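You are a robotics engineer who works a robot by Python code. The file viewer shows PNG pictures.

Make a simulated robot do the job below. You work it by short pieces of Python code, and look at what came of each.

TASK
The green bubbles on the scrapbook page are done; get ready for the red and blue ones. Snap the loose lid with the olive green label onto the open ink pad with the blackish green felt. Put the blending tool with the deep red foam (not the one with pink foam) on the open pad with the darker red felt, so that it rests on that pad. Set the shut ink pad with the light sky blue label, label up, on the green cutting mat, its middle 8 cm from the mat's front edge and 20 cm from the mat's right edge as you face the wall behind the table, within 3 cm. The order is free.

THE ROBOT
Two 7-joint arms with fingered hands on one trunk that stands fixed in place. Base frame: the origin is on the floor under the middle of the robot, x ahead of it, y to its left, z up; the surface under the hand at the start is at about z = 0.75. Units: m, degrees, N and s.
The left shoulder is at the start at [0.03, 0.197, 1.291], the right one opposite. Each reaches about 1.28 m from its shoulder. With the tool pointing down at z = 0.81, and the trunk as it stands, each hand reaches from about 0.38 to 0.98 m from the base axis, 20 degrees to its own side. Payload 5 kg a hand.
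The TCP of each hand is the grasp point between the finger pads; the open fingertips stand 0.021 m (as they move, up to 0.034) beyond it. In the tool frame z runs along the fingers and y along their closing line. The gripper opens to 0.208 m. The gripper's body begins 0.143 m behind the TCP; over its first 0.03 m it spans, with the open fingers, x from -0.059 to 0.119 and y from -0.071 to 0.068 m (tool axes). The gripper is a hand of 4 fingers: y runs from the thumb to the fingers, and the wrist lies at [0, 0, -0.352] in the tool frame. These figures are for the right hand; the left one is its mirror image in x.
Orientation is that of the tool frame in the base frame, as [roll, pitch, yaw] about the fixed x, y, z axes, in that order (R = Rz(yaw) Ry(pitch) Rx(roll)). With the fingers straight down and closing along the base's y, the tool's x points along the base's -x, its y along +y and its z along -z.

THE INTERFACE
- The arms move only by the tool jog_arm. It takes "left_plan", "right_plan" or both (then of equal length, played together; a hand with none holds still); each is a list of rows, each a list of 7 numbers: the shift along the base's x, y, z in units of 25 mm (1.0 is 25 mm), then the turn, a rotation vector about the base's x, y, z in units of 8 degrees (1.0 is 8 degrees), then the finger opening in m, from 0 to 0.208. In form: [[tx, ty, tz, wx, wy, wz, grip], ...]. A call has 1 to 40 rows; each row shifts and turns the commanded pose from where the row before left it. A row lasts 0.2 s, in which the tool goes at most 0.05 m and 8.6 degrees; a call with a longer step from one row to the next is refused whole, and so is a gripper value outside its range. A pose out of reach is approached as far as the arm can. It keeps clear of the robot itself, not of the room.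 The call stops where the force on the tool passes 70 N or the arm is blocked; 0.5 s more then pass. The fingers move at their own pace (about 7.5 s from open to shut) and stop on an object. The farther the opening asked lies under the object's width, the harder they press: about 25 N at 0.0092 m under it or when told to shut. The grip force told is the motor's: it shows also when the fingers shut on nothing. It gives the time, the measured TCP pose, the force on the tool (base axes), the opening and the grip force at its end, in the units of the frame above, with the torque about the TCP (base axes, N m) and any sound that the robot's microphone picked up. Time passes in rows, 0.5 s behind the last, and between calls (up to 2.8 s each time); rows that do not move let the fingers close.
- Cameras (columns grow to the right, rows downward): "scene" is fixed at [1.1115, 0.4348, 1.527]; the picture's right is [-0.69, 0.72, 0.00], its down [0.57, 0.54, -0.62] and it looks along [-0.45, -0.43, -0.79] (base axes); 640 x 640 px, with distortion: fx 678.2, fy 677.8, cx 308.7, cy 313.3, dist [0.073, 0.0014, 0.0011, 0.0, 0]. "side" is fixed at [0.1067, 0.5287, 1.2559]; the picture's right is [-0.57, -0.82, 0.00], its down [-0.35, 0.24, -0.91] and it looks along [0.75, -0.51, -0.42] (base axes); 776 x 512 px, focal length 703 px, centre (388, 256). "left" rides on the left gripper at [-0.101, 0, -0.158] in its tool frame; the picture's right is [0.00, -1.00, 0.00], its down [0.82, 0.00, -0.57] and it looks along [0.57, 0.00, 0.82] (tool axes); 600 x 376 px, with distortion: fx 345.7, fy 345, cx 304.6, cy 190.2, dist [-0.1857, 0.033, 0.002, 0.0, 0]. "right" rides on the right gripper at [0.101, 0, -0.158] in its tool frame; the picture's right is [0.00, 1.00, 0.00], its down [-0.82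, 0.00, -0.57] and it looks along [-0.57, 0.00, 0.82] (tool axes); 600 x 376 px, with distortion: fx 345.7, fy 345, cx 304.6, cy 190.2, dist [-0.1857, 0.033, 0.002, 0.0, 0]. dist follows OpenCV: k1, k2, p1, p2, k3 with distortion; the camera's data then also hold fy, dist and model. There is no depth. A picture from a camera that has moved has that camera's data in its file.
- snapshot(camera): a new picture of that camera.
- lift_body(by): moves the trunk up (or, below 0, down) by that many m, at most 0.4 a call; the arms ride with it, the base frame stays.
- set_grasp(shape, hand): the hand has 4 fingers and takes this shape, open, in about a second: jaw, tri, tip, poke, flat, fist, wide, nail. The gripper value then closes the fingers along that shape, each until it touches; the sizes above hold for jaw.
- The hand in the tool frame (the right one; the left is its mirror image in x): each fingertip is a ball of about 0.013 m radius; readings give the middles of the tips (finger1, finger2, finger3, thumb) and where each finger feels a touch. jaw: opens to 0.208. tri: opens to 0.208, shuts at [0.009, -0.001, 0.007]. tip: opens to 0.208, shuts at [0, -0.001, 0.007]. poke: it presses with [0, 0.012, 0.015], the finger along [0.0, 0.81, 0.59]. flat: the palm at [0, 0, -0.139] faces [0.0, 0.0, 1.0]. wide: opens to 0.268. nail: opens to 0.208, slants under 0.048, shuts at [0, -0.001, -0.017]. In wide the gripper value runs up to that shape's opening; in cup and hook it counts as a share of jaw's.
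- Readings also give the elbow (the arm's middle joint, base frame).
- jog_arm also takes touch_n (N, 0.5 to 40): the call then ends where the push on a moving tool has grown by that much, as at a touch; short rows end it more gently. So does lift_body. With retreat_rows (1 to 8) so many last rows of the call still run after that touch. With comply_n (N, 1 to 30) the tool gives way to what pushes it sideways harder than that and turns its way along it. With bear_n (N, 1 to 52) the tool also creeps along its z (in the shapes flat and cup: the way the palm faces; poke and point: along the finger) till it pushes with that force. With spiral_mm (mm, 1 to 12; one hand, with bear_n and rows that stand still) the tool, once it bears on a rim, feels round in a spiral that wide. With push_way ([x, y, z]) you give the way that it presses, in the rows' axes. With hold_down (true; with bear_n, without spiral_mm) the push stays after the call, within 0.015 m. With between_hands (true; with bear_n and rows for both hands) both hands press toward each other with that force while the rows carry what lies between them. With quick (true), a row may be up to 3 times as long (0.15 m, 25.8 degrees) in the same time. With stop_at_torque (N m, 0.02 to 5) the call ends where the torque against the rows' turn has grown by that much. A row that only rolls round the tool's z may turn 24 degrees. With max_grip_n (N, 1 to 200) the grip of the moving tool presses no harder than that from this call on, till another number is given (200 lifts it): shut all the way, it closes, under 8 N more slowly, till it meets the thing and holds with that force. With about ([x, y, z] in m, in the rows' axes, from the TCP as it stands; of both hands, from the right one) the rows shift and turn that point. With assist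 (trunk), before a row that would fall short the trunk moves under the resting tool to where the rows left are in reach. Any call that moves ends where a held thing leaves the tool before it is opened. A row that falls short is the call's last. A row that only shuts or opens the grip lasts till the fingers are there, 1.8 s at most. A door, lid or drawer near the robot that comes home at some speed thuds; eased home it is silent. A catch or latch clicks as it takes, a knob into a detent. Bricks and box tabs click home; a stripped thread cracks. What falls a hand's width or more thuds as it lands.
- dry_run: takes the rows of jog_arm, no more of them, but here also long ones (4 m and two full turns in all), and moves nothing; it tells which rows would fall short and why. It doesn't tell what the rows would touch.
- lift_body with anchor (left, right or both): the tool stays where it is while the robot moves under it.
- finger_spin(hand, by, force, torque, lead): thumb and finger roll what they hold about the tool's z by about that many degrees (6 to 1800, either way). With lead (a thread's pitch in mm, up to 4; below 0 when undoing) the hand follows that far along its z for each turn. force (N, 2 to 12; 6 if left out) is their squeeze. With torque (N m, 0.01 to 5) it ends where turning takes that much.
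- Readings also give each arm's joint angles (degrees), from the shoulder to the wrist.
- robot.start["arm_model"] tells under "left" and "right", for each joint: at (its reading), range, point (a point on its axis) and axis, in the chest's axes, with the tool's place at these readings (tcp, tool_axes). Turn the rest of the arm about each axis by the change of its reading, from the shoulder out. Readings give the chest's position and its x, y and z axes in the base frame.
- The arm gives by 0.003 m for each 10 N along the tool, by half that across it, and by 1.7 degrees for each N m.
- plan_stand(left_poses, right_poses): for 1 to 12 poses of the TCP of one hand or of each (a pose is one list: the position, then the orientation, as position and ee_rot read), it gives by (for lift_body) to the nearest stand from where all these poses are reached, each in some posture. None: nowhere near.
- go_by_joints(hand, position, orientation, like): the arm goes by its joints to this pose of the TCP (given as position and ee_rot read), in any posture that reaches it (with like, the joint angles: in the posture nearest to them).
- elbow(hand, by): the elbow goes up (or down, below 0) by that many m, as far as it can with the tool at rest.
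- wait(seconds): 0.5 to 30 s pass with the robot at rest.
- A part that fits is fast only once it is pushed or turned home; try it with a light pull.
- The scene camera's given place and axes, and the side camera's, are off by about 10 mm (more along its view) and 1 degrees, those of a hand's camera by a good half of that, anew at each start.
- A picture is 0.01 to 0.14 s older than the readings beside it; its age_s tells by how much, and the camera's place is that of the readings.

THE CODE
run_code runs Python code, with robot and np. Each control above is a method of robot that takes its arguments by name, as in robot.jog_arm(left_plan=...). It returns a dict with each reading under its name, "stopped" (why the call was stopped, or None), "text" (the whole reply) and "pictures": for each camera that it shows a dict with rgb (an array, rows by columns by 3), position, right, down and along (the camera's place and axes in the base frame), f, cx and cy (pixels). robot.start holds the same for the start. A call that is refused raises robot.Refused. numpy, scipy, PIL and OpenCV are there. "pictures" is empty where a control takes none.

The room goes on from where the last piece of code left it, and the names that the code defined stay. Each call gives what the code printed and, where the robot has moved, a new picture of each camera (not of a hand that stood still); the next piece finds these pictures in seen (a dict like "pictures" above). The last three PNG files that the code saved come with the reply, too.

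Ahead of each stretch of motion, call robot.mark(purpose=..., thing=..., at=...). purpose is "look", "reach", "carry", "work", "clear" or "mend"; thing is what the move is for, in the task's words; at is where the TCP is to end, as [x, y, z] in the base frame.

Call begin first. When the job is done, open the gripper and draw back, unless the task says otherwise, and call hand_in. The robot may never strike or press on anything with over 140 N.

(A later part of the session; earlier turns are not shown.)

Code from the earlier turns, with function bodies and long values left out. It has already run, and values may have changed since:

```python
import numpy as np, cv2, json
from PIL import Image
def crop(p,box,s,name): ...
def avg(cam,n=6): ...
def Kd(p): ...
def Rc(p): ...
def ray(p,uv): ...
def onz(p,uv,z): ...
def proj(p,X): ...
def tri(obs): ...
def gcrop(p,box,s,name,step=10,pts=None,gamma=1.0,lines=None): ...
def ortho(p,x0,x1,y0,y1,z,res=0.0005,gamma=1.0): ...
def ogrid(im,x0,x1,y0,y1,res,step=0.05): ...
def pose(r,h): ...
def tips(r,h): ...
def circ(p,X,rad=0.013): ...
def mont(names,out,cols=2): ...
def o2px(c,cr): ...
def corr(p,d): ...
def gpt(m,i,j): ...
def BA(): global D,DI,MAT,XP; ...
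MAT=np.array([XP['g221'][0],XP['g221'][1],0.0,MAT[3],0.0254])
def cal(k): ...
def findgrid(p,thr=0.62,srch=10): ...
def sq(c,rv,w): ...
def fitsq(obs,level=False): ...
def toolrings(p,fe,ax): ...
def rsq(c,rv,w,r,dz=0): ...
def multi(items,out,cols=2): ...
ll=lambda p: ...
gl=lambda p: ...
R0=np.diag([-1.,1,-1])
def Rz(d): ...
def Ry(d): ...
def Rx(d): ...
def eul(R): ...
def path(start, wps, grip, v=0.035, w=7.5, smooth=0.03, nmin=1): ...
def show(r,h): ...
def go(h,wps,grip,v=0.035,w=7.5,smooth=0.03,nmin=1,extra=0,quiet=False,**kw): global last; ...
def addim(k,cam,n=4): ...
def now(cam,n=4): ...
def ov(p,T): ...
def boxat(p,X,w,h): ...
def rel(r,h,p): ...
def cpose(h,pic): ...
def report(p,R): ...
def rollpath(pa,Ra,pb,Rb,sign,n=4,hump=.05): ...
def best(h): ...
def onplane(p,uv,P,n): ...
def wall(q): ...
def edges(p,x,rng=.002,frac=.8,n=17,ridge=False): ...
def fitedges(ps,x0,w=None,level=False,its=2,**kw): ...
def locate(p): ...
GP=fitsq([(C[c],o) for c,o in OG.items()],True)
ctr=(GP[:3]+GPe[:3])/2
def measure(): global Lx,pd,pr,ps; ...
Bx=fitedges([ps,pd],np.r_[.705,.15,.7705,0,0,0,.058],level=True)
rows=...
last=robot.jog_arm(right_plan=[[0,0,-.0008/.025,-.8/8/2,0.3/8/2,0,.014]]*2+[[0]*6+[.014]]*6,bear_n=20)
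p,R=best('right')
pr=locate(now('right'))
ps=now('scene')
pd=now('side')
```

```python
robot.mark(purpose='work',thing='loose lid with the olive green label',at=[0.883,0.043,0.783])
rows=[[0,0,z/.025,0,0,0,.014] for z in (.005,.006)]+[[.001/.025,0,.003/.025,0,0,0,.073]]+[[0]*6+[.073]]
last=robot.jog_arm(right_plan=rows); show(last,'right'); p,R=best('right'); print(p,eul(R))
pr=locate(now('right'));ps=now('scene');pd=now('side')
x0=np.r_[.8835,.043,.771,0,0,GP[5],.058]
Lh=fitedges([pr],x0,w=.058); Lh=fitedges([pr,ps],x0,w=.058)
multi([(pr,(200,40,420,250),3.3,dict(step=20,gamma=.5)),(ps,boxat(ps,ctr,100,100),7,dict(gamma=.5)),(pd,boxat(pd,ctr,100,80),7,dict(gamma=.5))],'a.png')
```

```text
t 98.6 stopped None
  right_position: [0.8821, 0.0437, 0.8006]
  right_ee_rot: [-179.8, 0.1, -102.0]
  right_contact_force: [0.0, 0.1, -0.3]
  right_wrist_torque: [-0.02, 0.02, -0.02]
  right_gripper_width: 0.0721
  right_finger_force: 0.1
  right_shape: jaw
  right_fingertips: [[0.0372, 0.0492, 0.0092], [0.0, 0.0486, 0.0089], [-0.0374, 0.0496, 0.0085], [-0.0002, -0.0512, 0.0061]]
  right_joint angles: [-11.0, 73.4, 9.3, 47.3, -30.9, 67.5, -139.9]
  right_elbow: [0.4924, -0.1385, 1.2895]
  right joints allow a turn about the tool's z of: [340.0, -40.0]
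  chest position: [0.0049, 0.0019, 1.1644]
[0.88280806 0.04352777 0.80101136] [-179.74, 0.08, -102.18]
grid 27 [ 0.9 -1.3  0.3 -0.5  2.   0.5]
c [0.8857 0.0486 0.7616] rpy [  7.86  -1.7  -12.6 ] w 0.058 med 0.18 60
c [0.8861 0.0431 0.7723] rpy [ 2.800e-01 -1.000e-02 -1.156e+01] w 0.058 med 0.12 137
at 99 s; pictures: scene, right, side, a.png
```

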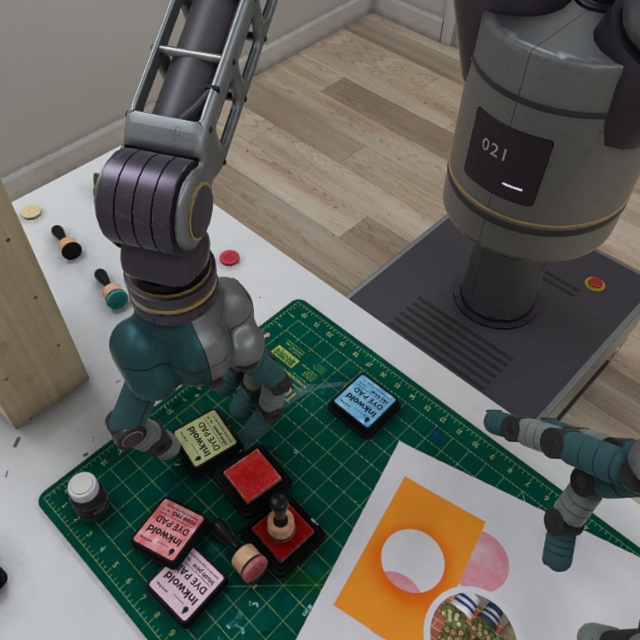

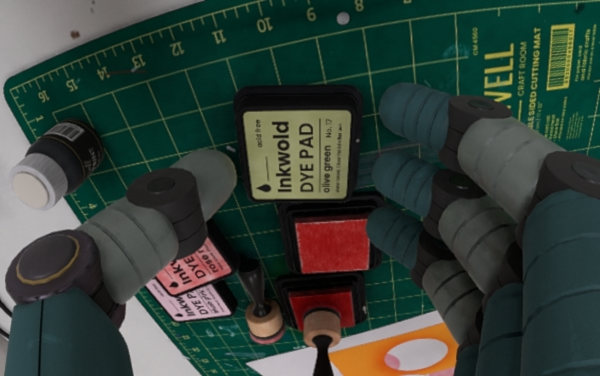

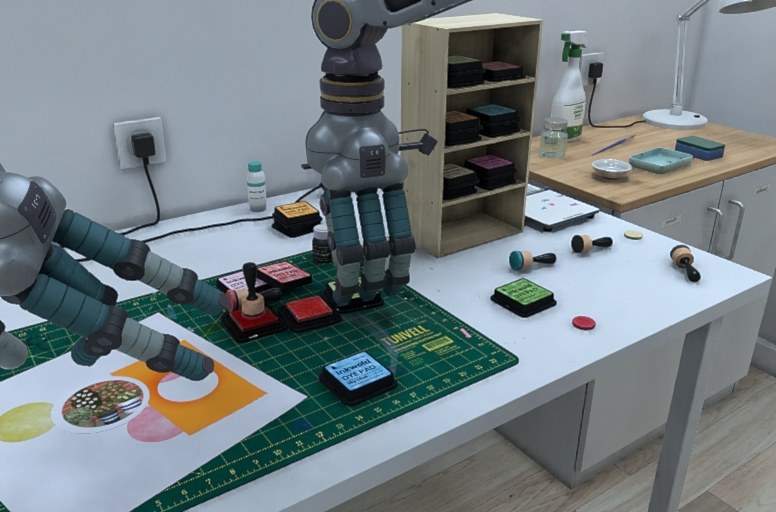

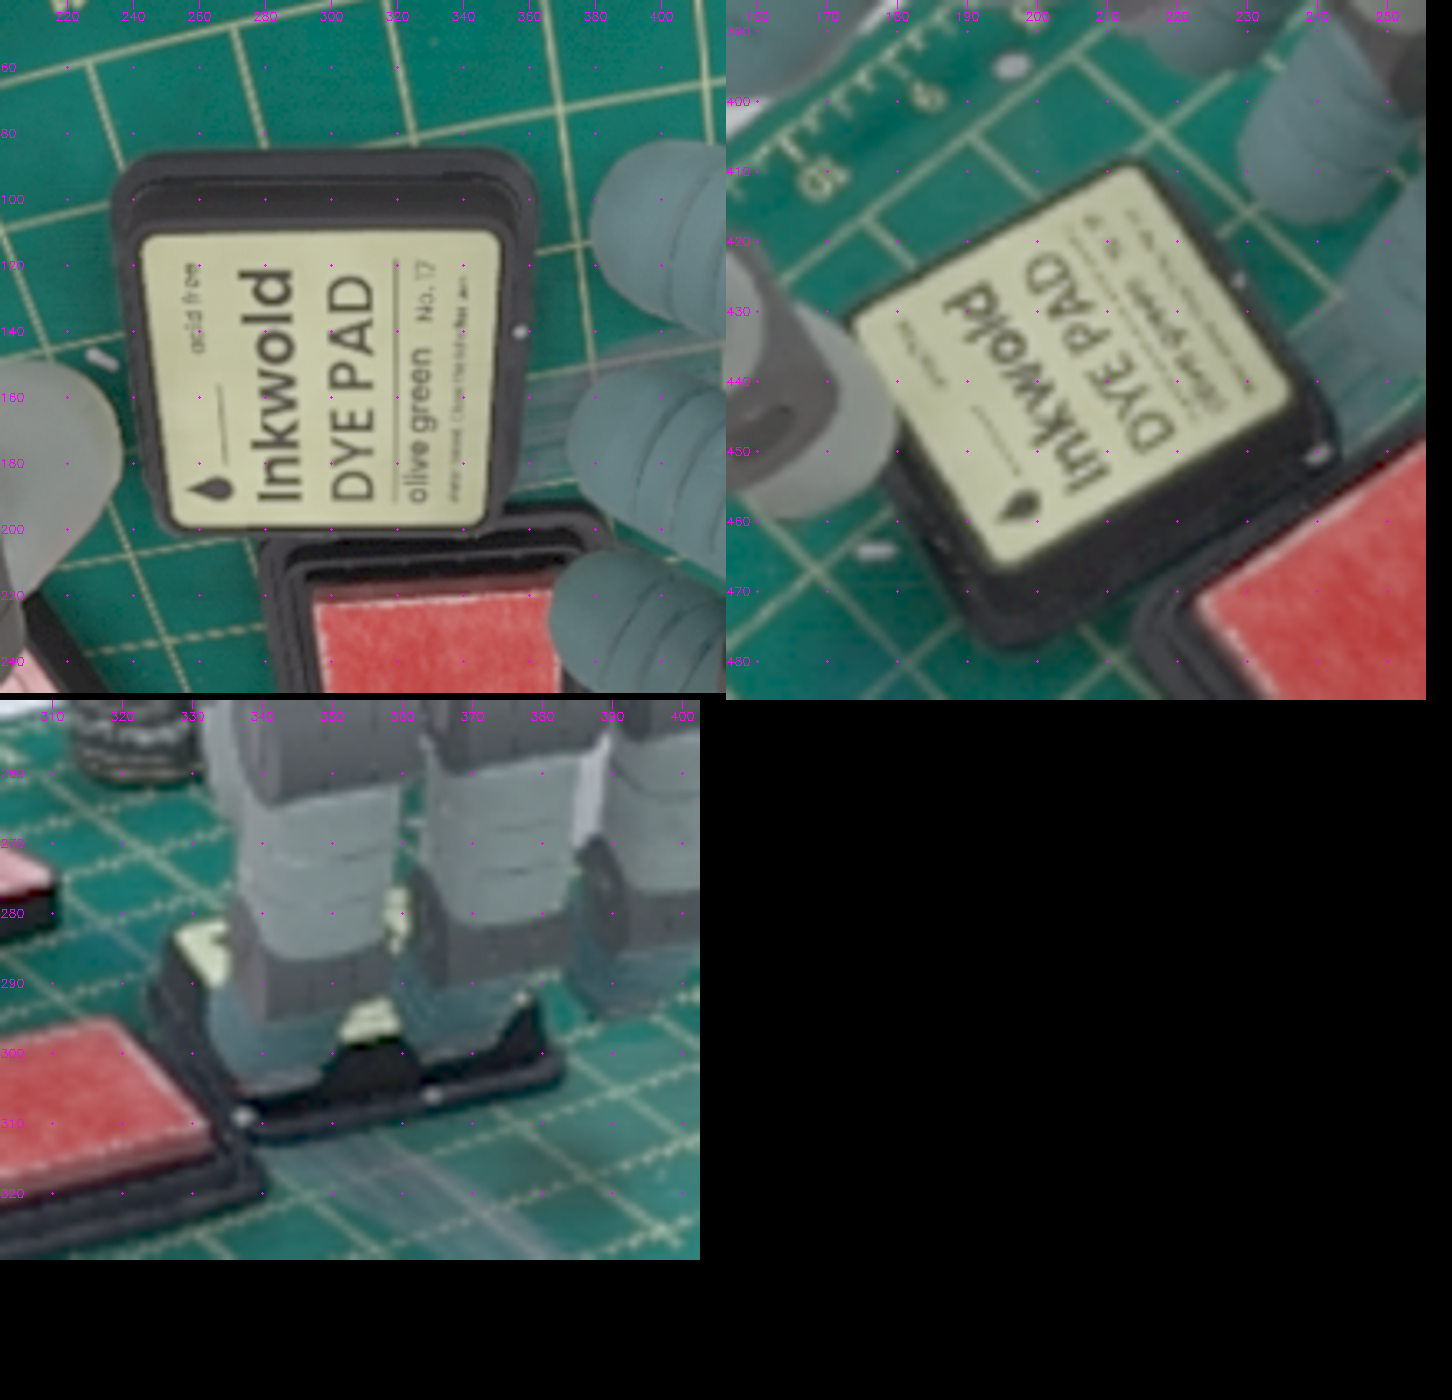

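```python
Lh=fitedges([pr,ps],Lh,w=.058,its=3); fitedges([pr],Lh,w=.058,its=3)
print('blue'); r3=locate(cal('r3')); fitedges([r3,ps],Bx,w=.058,its=3); fitedges([r3],Bx,w=.058,its=3)
st=best('right'); Rk=Rz(np.degrees(Lh[5])+90)@R0
tg=np.array([Lh[0],Lh[1],0.7822])
rows=path(st,[(tg+[0,0,.011],Rk),(tg,Rk)],.073,v=.004,smooth=.004)
last=robot.jog_arm(right_plan=rows,touch_n=3); print(last['stopped'])
last=robot.jog_arm(right_plan=[[0]*6+[.053]]*2,max_grip_n=6); show(last,'right'); print(best('right')[0])
pr0=now('right');ps0=now('scene');pd0=now('side')
last=robot.jog_arm(right_plan=[[0,0,.002/.025,0,0,0,.053]]*3+[[0]*6+[.053]]*0); show(last,'right'); print(best('right')[0])
pr=now('right');ps=now('scene');pd=now('side')
multi([(q,(200,60,420,250),3.2,dict(step=20,gamma=.5)) for q in (pr0,pr)]+[(q,boxat(q,ctr,100,90),7,dict(gamma=.5)) for q in (ps0,ps)],'a.png')
multi([(q,boxat(q,ctr,100,80),7,dict(gamma=.5)) for q in (pd0,pd)],'b.png')
```

```text
c [0.8861 0.0431 0.7723] rpy [ 2.800e-01 -1.000e-02 -1.157e+01] w 0.058 med 0.14 137
c [0.886  0.0429 0.7728] rpy [ 2.500e-01  1.000e-02 -1.154e+01] w 0.058 med 0.09 69
blue
grid 39 [ 0.   0.1 -0.   0.3 -0.   0. ]
c [0.7047 0.1511 0.7712] rpy [-0.28 -0.09  0.55] w 0.058 med 0.13 137
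c [0.7044 0.151  0.7716] rpy [0.08 0.01 0.61] w 0.058 med 0.09 69
None
t 101.4 stopped None
  right_position: [0.8843, 0.0431, 0.7814]
  right_ee_rot: [-179.9, 0.3, -101.4]
  right_contact_force: [-0.7, -0.8, 2.5]
  right_mean force: [-0.54, 0.06, 1.83]
  right_wrist_torque: [0.1, 0.1, 0.05]
  right_gripper_width: 0.0615
  right_finger_force: 5.8
  right_shape: jaw
  right_fingertips: [[0.0369, 0.0416, 0.0079], [-0.0002, 0.0447, 0.0077], [-0.0365, 0.0434, 0.0065], [0.0008, -0.045, 0.0046]]
  right_touch: [[0.0288, 0.0345, 0.0115], [-0.0001, 0.0344, 0.0109], [-0.0375, 0.0379, 0.0187], [0.0007, -0.0337, 0.0101]]
  right_joint angles: [-10.6, 75.5, 9.3, 45.3, -31.0, 67.3, -141.1]
  right_elbow: [0.4923, -0.1353, 1.2743]
  right joints allow a turn about the tool's z of: [340.0, -30.0]
  chest position: [0.0047, 0.0019, 1.1644]
[0.88535354 0.04289949 0.78240922]
t 102.3 stopped None
  right_position: [0.8856, 0.0414, 0.7873]
  right_ee_rot: [-179.8, 0.1, -101.5]
  right_contact_force: [0.6, 0.4, -0.5]
  right_wrist_torque: [0.01, -0.01, -0.01]
  right_gripper_width: 0.0612
  right_finger_force: 5.7
  right_shape: jaw
  right_fingertips: [[0.0369, 0.0416, 0.0079], [-0.0002, 0.0447, 0.0077], [-0.0377, 0.0419, 0.0088], [0.0008, -0.045, 0.0046]]
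  right_touch: [[0.0283, 0.0336, 0.0119], [-0.0001, 0.0342, 0.0111], [-0.0327, 0.0333, 0.0123], [-0.0006, -0.0324, 0.0096]]
  right_joint angles: [-10.7, 75.0, 9.3, 45.6, -31.0, 67.4, -140.9]
  right_elbow: [0.4948, -0.138, 1.2785]
  right joints allow a turn about the tool's z of: [340.0, -30.0]
  chest position: [0.0049, 0.0019, 1.1644]
[0.88613634 0.0415582  0.78669408]
at 102 s; pictures: scene, right, side, a.png, b.png
```

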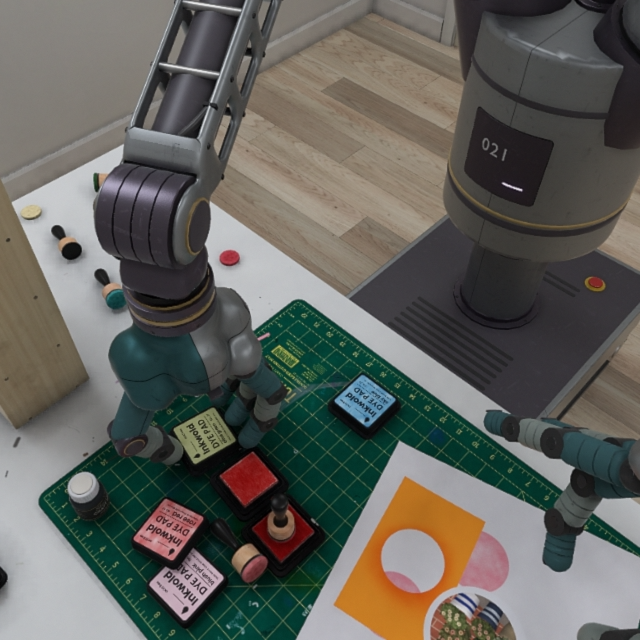

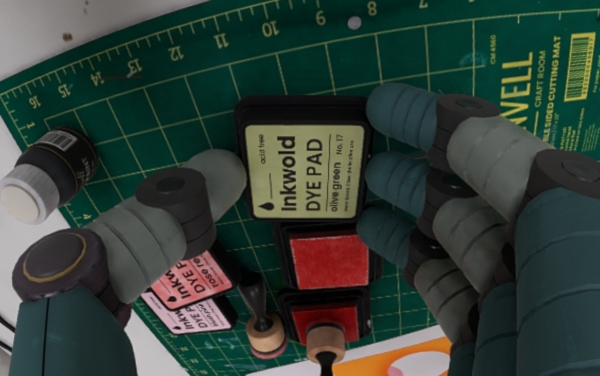

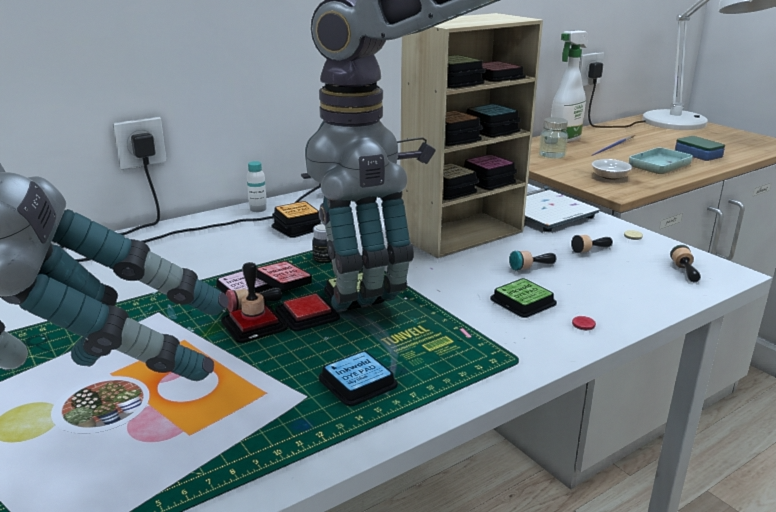

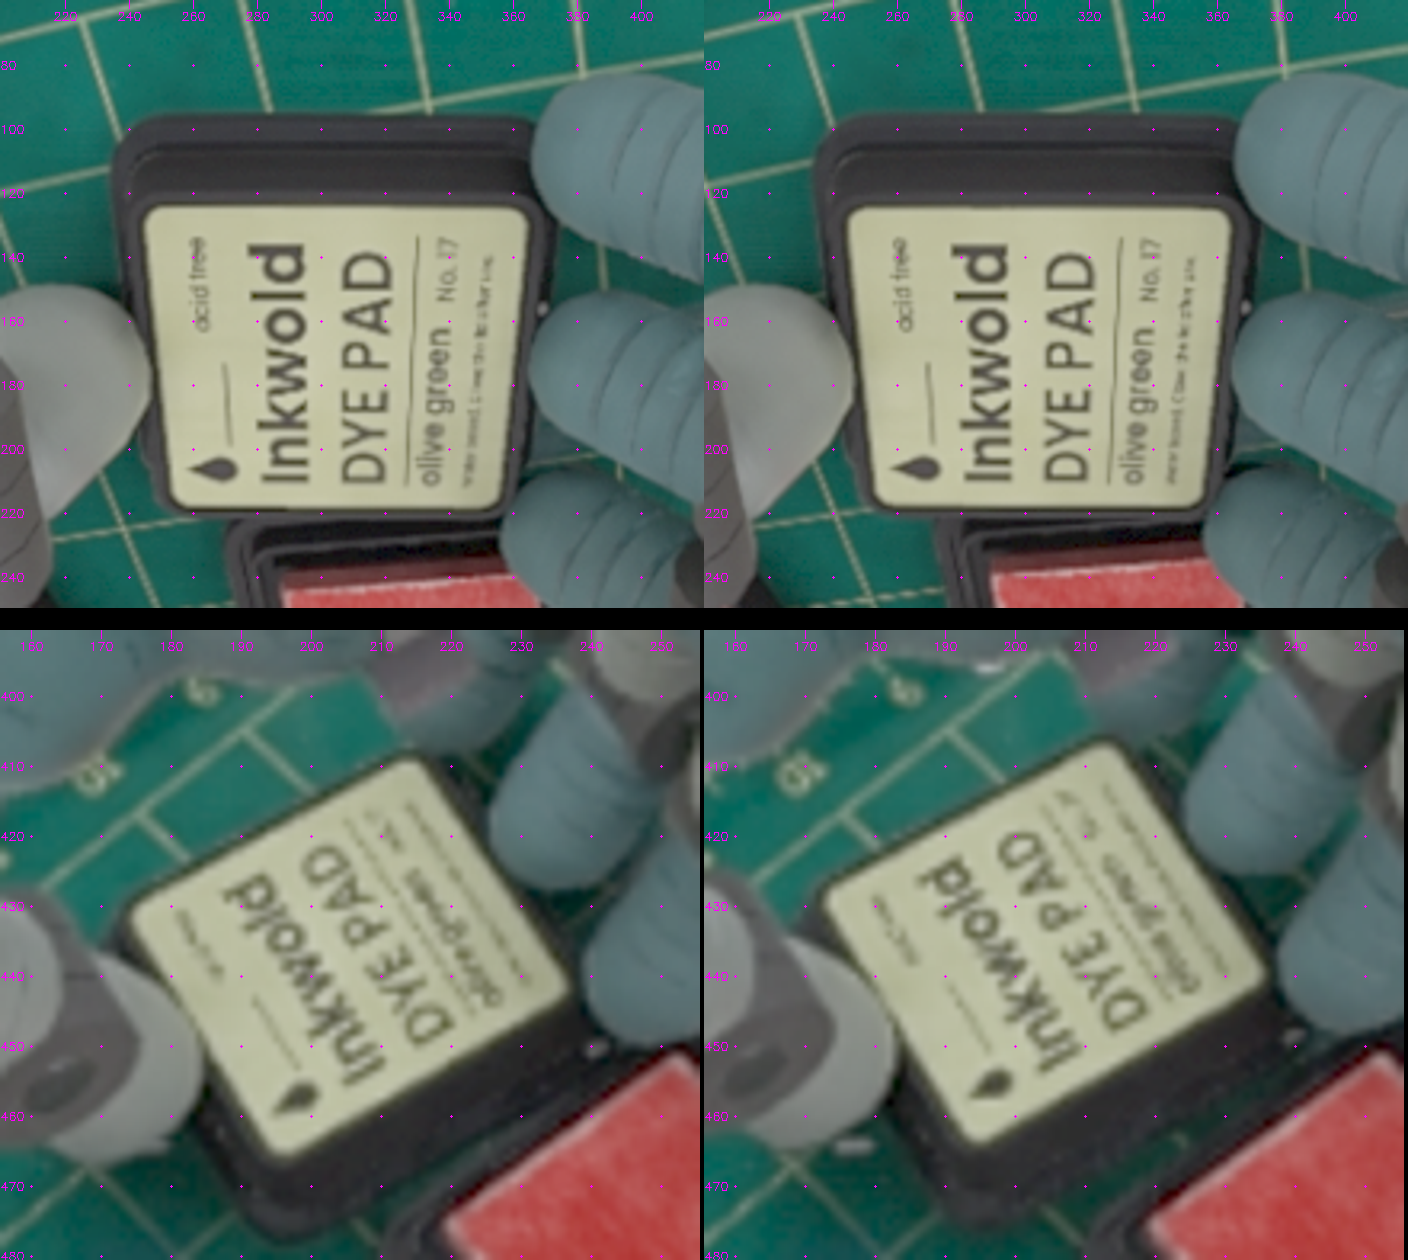

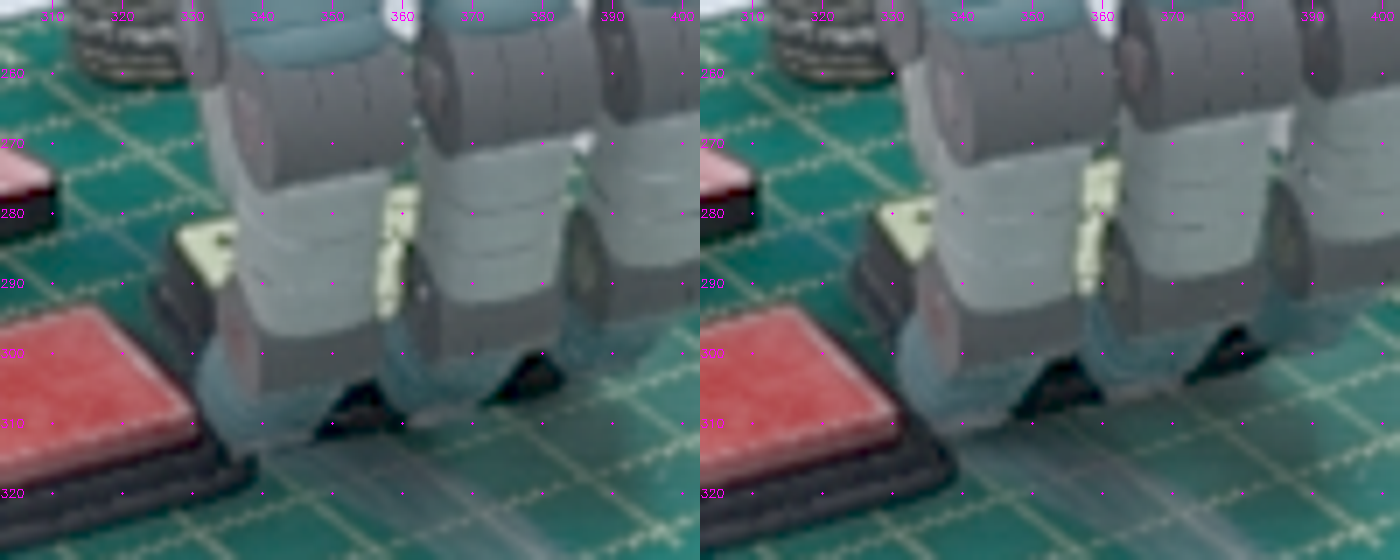

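```python
pr=now('right',10)
def boost(p,g):
    q=dict(p); q['rgb']=np.clip(p['rgb'].astype(float)*g,0,255).astype(np.uint8); return q
multi([(boost(q,3.5),(225,88,385,135),9,dict(step=20)) for q in (cal('r2'),pr,pr0)],'a.png',cols=1)
for nm,q in (('blue',cal('r2')),('olive',pr)):
    print(nm,q['rgb'][92:127,275:330].astype(float).mean((1,2)).round(0).astype(int).tolist())
```

```text
blue [17, 16, 15, 17, 19, 17, 17, 18, 15, 14, 14, 14, 13, 8, 15, 13, 10, 10, 10, 11, 12, 12, 12, 12, 12, 13, 14, 15, 14, 14, 13, 21, 59, 102, 104]
olive [32, 32, 32, 21, 16, 17, 18, 17, 15, 15, 15, 15, 9, 8, 9, 13, 12, 11, 11, 11, 12, 12, 13, 13, 13, 13, 14, 16, 20, 23, 22, 20, 42, 93, 133]
at 102 s; pictures: a.png
```

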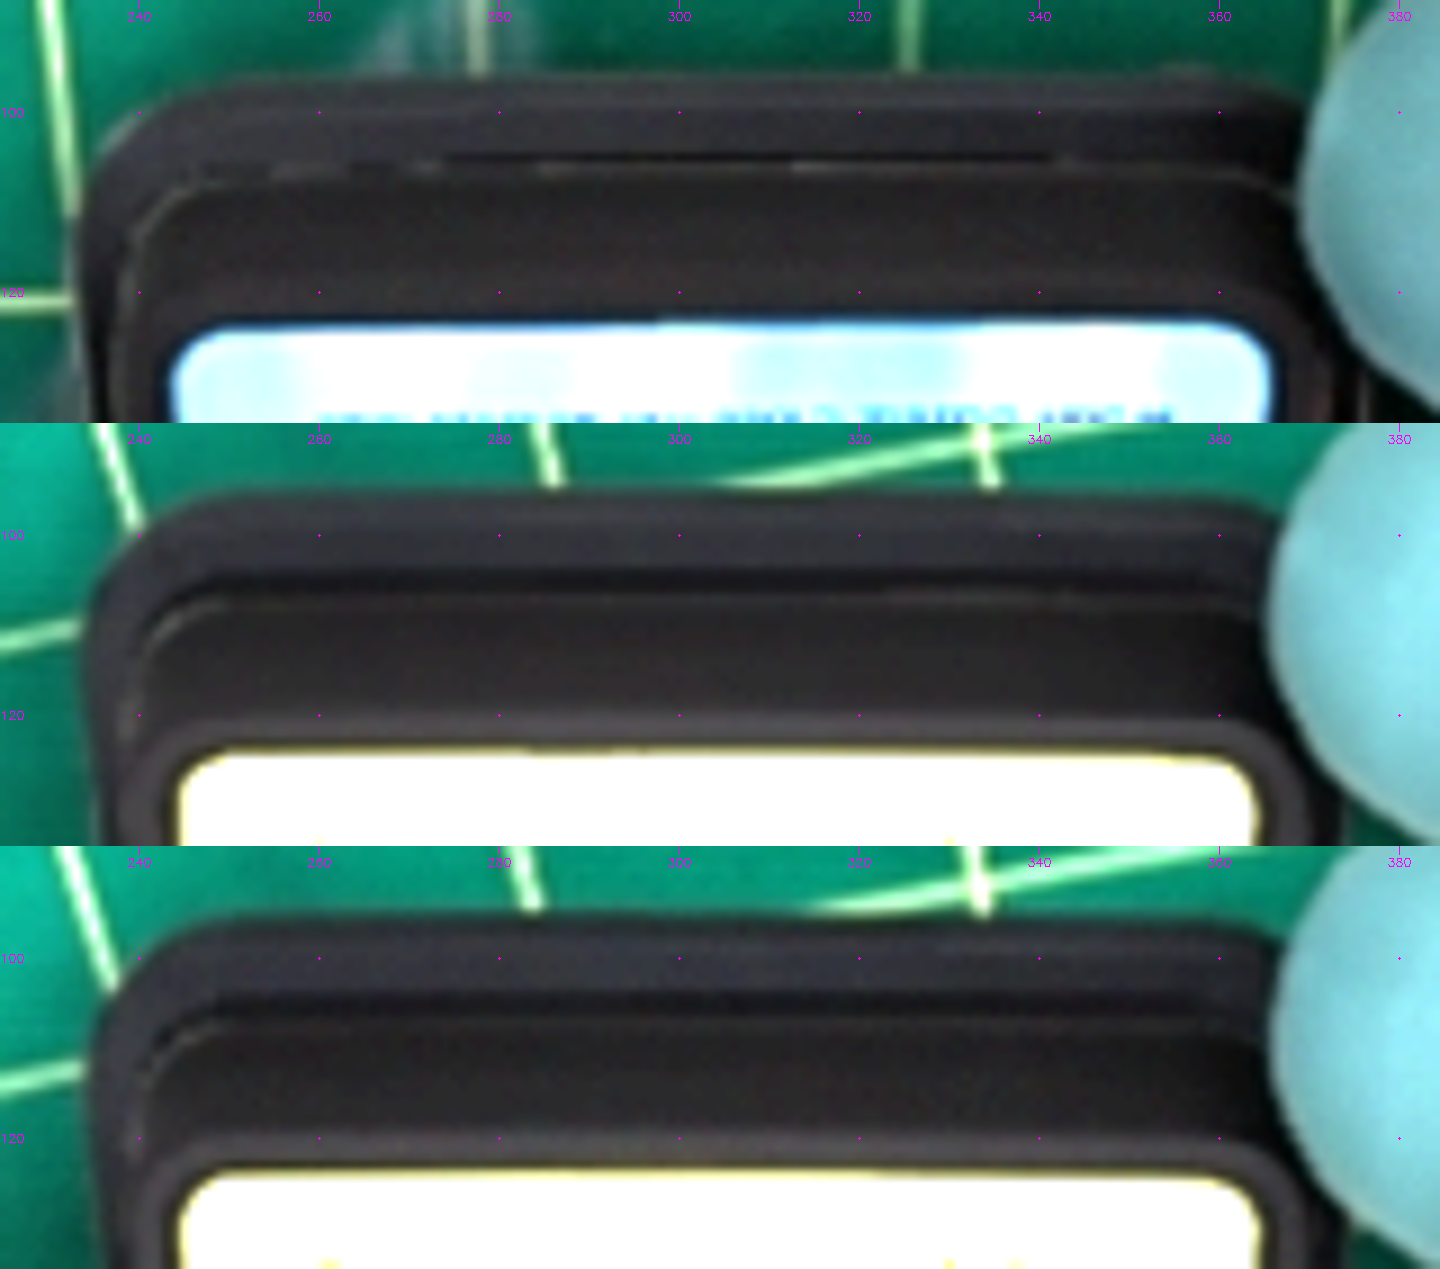

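```python
robot.mark(purpose='work',thing='loose lid with the olive green label',at=[0.883,0.040,0.794])
rows=[[0,-.001/.025,-.0015/.025,0,0,0,.053]]*2+[[0,0,-.001/.025,0,0,0,.053]]*6
last=robot.jog_arm(right_plan=rows,touch_n=2.5); show(last,'right'); print(best('right')[0])
rows=[[0]*6+[.069]]+[[0,0,z/.025,0,0,0,.069] for z in (.005,.008,.005)]+[[-.001/.025,0,.001/.025,0,0,0,.069],[-.0015/.025,0,0,0,0,0,.014]]+[[0]*6+[.014]]
last=robot.jog_arm(right_plan=rows); show(last,'right'); p,R=best('right'); print(p,eul(R))
assert last['stopped'] is None and last['right_gripper_width']<.025
last=robot.jog_arm(right_plan=[[0,0,-.002/.025,0,0,0,.014]]*2+[[0]*6+[.014]]*8,bear_n=40); show(last,'right'); p,R=best('right'); print(p,eul(R))
pr=now('right',8);ps=now('scene')
multi([(boost(pr,3.5),(225,80,385,127),9,dict(step=20)),(ps,boxat(ps,ctr,100,90),5,dict(gamma=.5))],'a.png',cols=1)
```

```text
t 104.3 stopped stopped in row 8 (right hand): the force on the tool changed by as much as was asked; the commanded pose now lies on the row's line, as far along as the tool got
  right_position: [0.8855, 0.0396, 0.78]
  right_ee_rot: [-179.9, 0.1, -101.5]
  right_contact_force: [-0.2, -0.7, 0.9]
  right_wrist_torque: [0.03, 0.04, 0.01]
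  right_gripper_width: 0.0614
  right_finger_force: 5.9
  right_shape: jaw
  right_fingertips: [[0.0369, 0.0416, 0.0079], [-0.0002, 0.0447, 0.0077], [-0.0377, 0.0419, 0.0088], [0.0008, -0.045, 0.0046]]
  right_touch: [[0.0288, 0.034, 0.0108], [-0.0002, 0.0346, 0.0111], [-0.0357, 0.0346, 0.0156], [-0.0006, -0.0335, 0.0099]]
  right_joint angles: [-10.4, 75.0, 9.3, 46.1, -31.1, 66.9, -140.9]
  right_elbow: [0.4955, -0.1404, 1.2758]
  right joints allow a turn about the tool's z of: [340.0, -30.0]
  chest position: [0.0049, 0.0019, 1.1644]
  stopped in row 8 (right hand): the force on the tool changed by as much as was asked; the commanded pose now lies on the row's line, as far along as the tool got
[0.88498445 0.0401594  0.78126336]
t 106.8 stopped None
  right_position: [0.8841, 0.0397, 0.8001]
  right_ee_rot: [-179.8, 0.1, -101.5]
  right_contact_force: [0.0, 1.1, 0.6]
  right_wrist_torque: [-0.01, 0.03, 0.02]
  right_gripper_width: 0.0247
  right_finger_force: 0.1
  right_shape: jaw
  right_fingertips: [[0.037, 0.0253, 0.0078], [-0.0006, 0.0248, 0.009], [-0.037, 0.026, 0.0089], [0.0004, -0.0287, 0.0065]]
  right_joint angles: [-10.9, 73.5, 9.4, 46.9, -31.0, 67.7, -140.7]
  right_elbow: [0.4928, -0.1377, 1.2877]
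  right joints allow a turn about the tool's z of: [340.0, -30.0]
  chest position: [0.0049, 0.0019, 1.1644]
[0.88477204 0.03993702 0.80057782] [-179.79, 0.11, -101.66]
t 109.3 stopped None
  right_position: [0.8847, 0.0394, 0.7938]
  right_ee_rot: [-179.9, 0.1, -101.5]
  right_contact_force: [-6.9, -3.1, 41.6]
  right_mean force: [-5.42, -2.97, 36.3]
  right_wrist_torque: [-0.09, 0.39, 0.01]
  right_gripper_width: 0.0174
  right_finger_force: 6.1
  right_shape: jaw
  right_fingertips: [[0.0366, 0.0198, 0.0081], [0.0005, 0.0197, 0.0085], [-0.0371, 0.0211, 0.0078], [0.0004, -0.0207, 0.0038]]
  right_touch: [[0.0297, 0.0172, 0.0225], [0.001, 0.0159, 0.0219], [-0.0308, 0.017, 0.0218], [0.002, -0.0227, 0.0227]]
  right_joint angles: [-10.7, 75.0, 9.4, 45.0, -30.9, 68.2, -141.2]
  right_elbow: [0.4929, -0.1362, 1.2792]
  right joints allow a turn about the tool's z of: [340.0, -30.0]
  chest position: [0.0028, 0.0017, 1.1656]
[0.88408042 0.03919421 0.79413859] [-179.86, 0.08, -101.68]
at 109 s; pictures: scene, right, side, a.png
```

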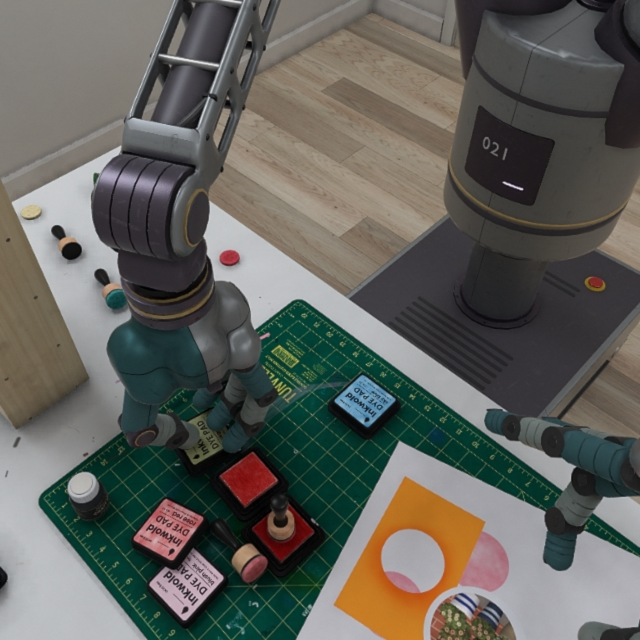

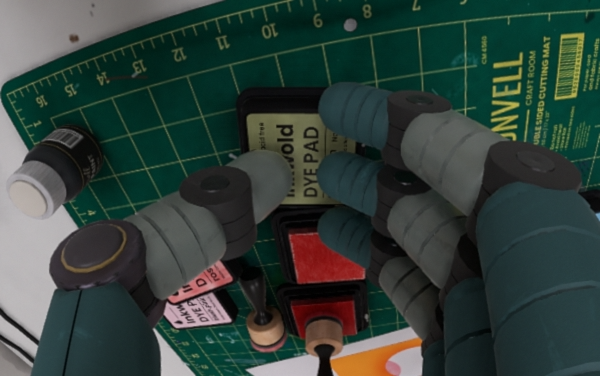

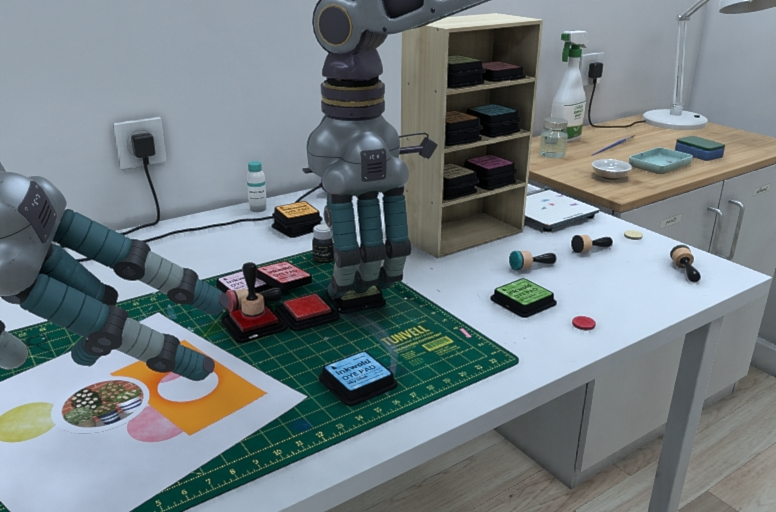

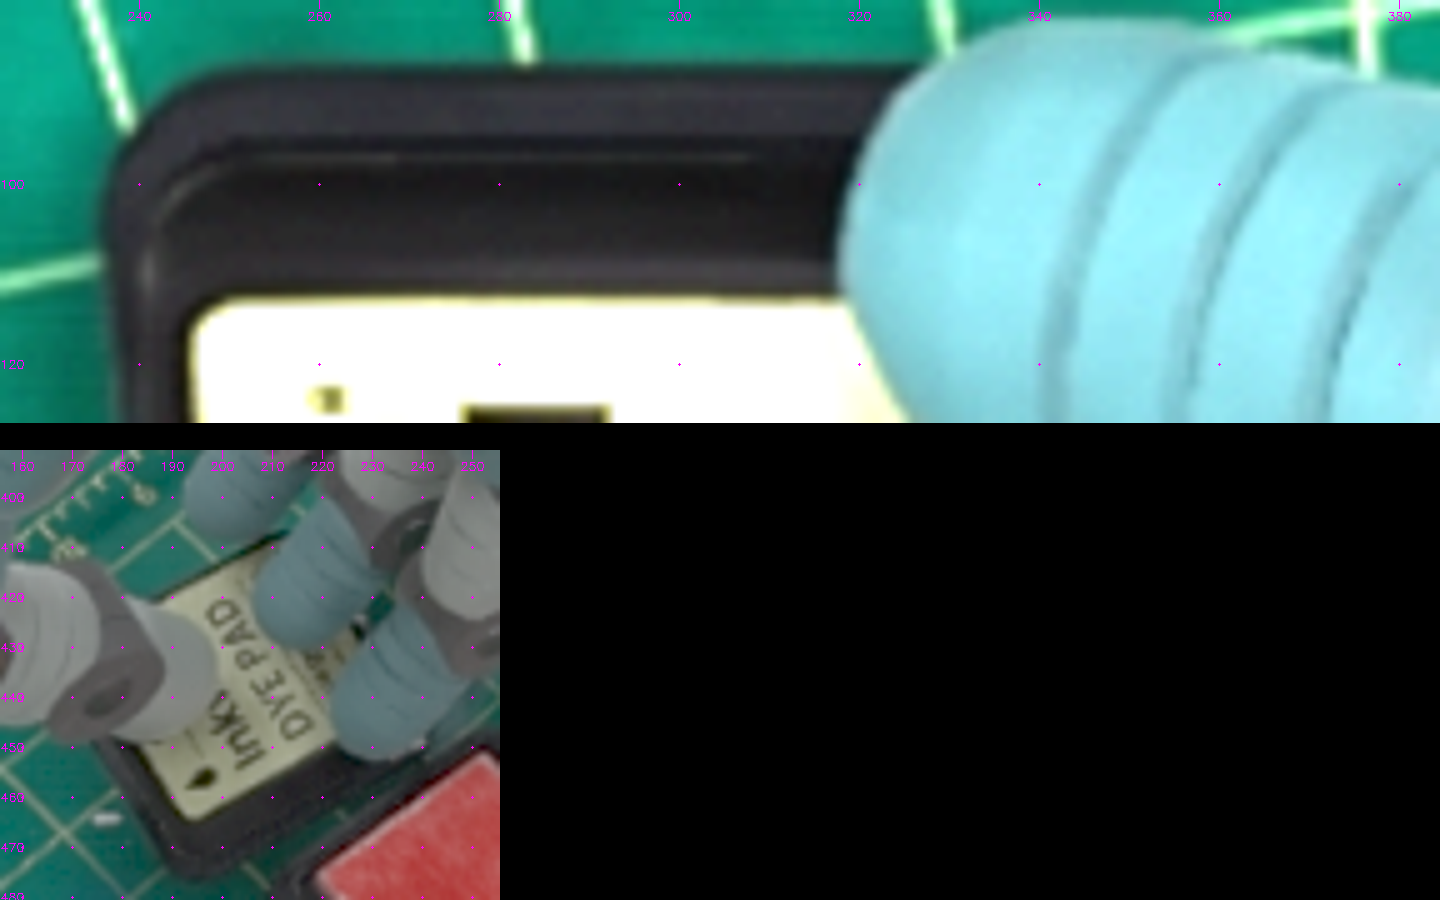

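```python
st=best('right'); end=np.array([0.72,-0.16,0.97])
robot.mark(purpose='clear',thing='loose lid with the olive green label',at=end.tolist())
rows=[[0,0,z/.025,0,0,0,.014] for z in (.008,.012,.016)]
rows+=path((st[0]+[0,0,.02],st[1]),[(st[0]+[0,0,.08],st[1]),(end,st[1])],.12,v=.026)[1:]
d=robot.dry_run(right_plan=rows); assert 'every row is in reach' in d['text'], d['text']
last=robot.jog_arm(right_plan=rows); show(last,'right')
ps=now('scene',6);pd=now('side',6)
Lf=fitedges([ps,pd],np.r_[.886,.0395,.772,0,0,GP[5],.058],its=3); Bf=fitedges([ps,pd],Bx,level=True)
B=(0.58,1.15,-0.45,0.45)
o=ortho(ps,*B,MAT[3],0.0005).astype(float)[...,0]
fx=1.15-0.0005*(1000+np.argmax(np.diff(o[1000:1100,650:850].mean(1)))+.5); ry=0.45-0.0005*(950+np.argmax(np.diff(o[650:950,950:1050].mean(0)))+.5)
print('mat front',fx,'right',ry,'blue from front/right',Bf[0]-fx,Bf[1]-ry)
a=ortho(cal('scene'),*B,MAT[3],0.0007);b=ortho(ps,*B,MAT[3],0.0007)
Image.fromarray(ogrid(((a.astype(int)+2*b.astype(int))//3).astype(np.uint8),*B,0.0007)).save('a.png')
crop(pd,(200,220,540,430),4,'b.png')
```

```text
t 113.1 stopped None
  right_position: [0.7178, -0.1596, 0.9526]
  right_ee_rot: [-179.8, 0.2, -101.4]
  right_contact_force: [-0.6, 1.2, 0.7]
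  right_wrist_torque: [0.04, 0.02, 0.02]
  right_gripper_width: 0.1199
  right_finger_force: 0.1
  right_shape: jaw
  right_fingertips: [[0.0373, 0.073, 0.008], [0.0001, 0.072, 0.0085], [-0.0372, 0.073, 0.0092], [0.0, -0.0752, 0.0061]]
  right_joint angles: [0.5, 36.0, 10.4, 93.1, -30.9, 57.9, -142.2]
  right_elbow: [0.3446, -0.3154, 1.5095]
  right joints allow a turn about the tool's z of: [360.0, -40.0]
  chest position: [0.0055, 0.001, 1.1646]
c [0.8868 0.0399 0.7722] rpy [ -0.27  -0.68 -11.71] w 0.0586 med 0.08 136
c [0.7048 0.1509 0.7709] rpy [-0.   -0.    0.68] w 0.0588 med 0.07 138
mat front 0.6257499999999999 right -0.049750000000000016 blue from front/right 0.07905465466030792 0.20061269346259497
at 113 s; pictures: scene, right, side, a.png, b.png
```

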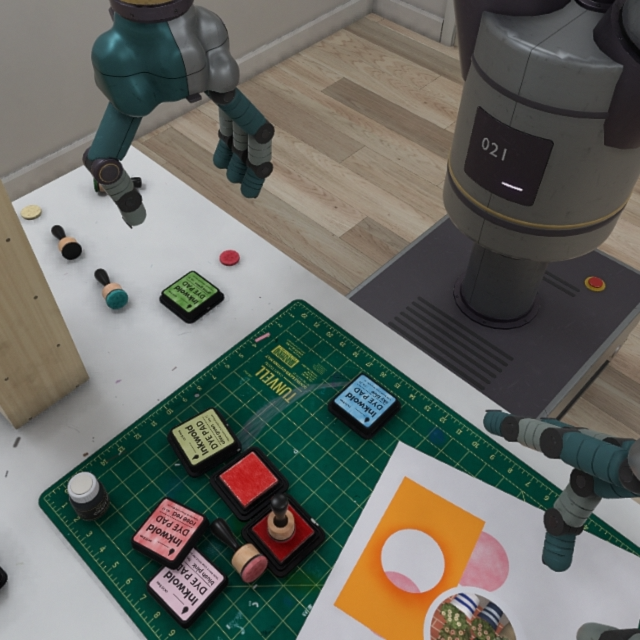

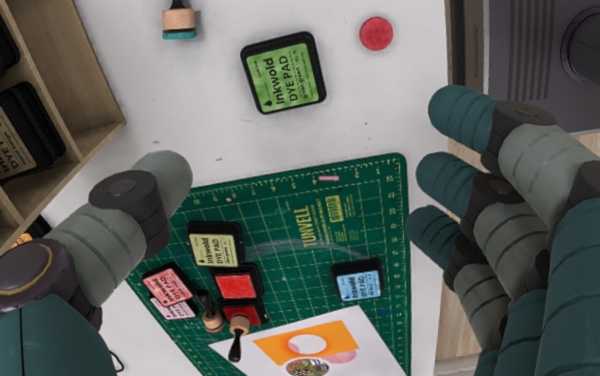

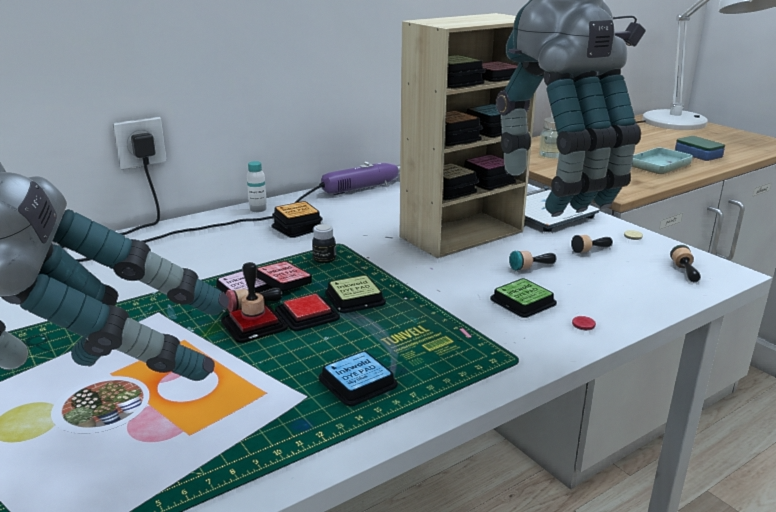

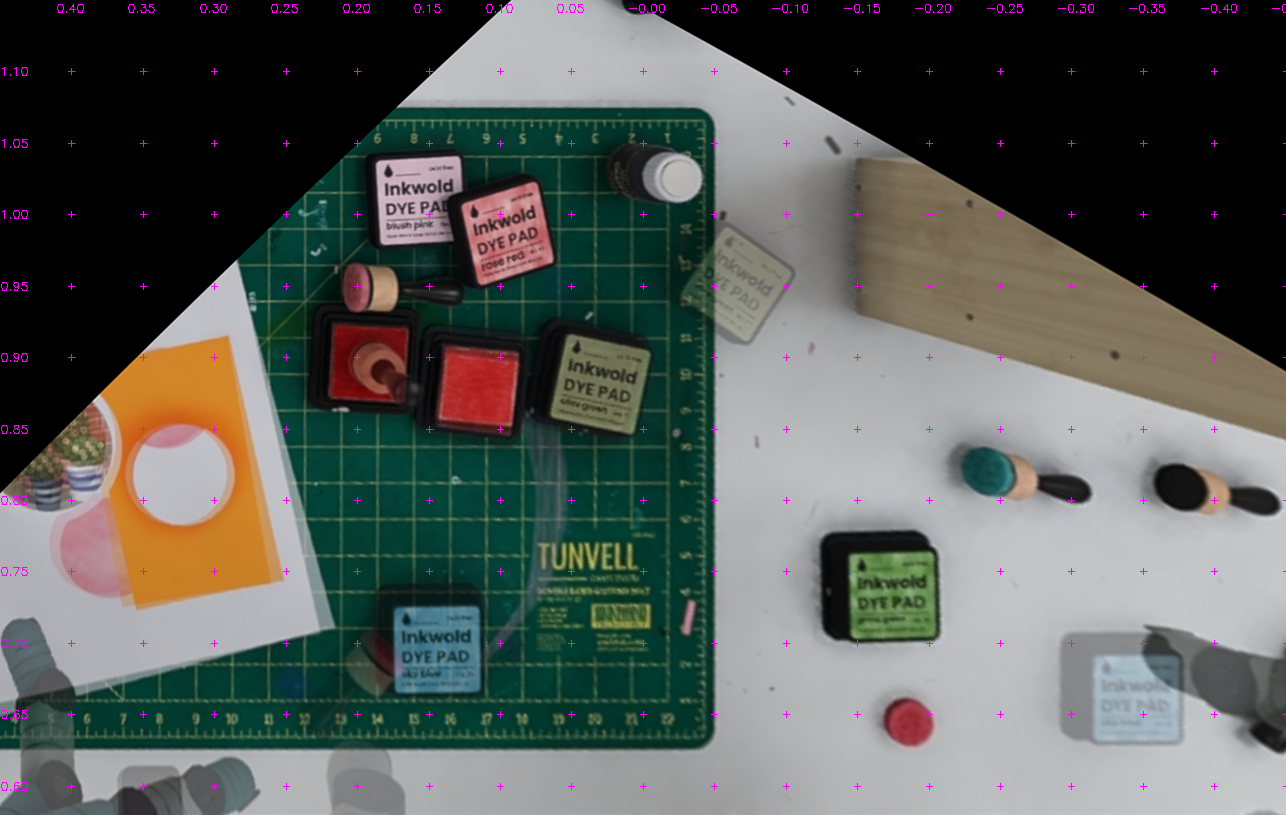

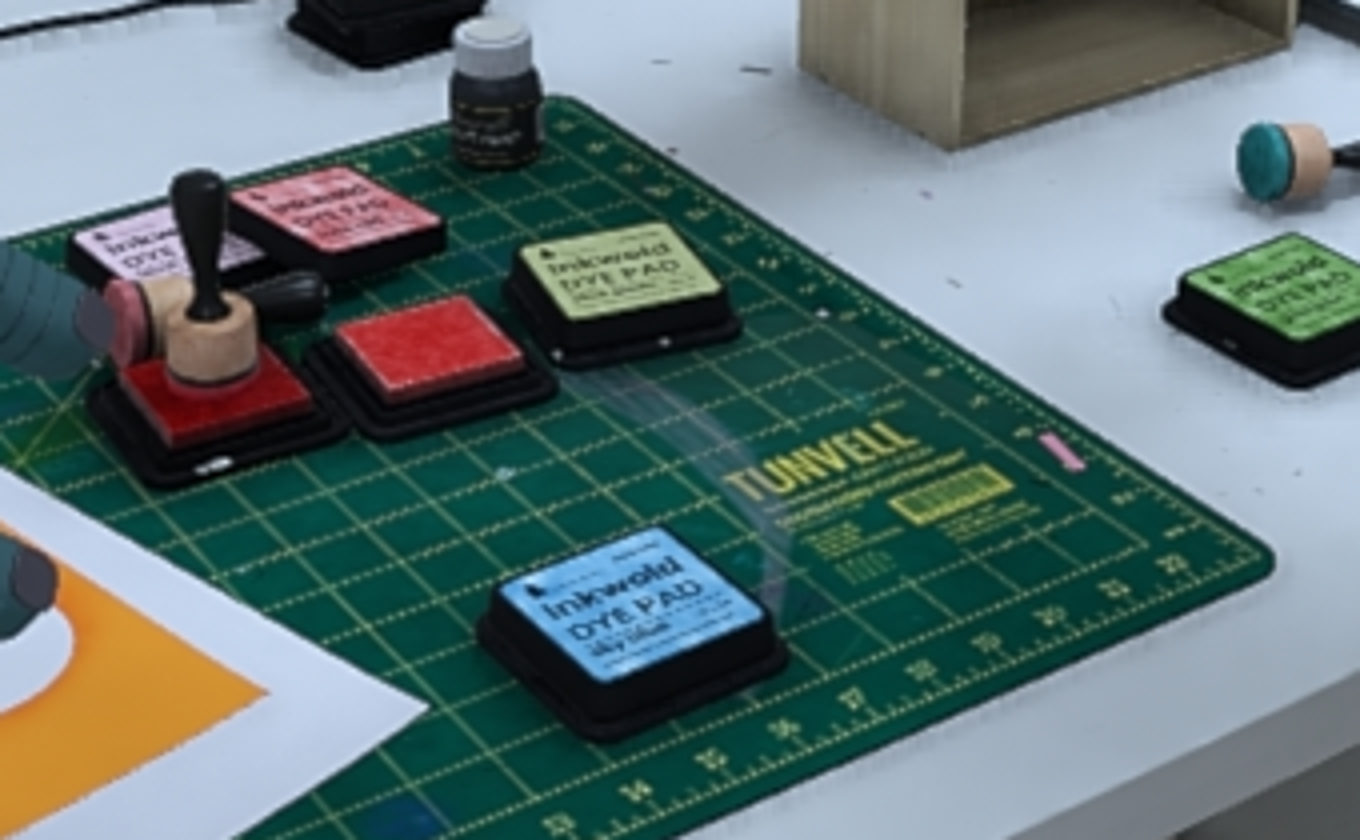

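Request:
hand_in()

```text
Handed in.
```

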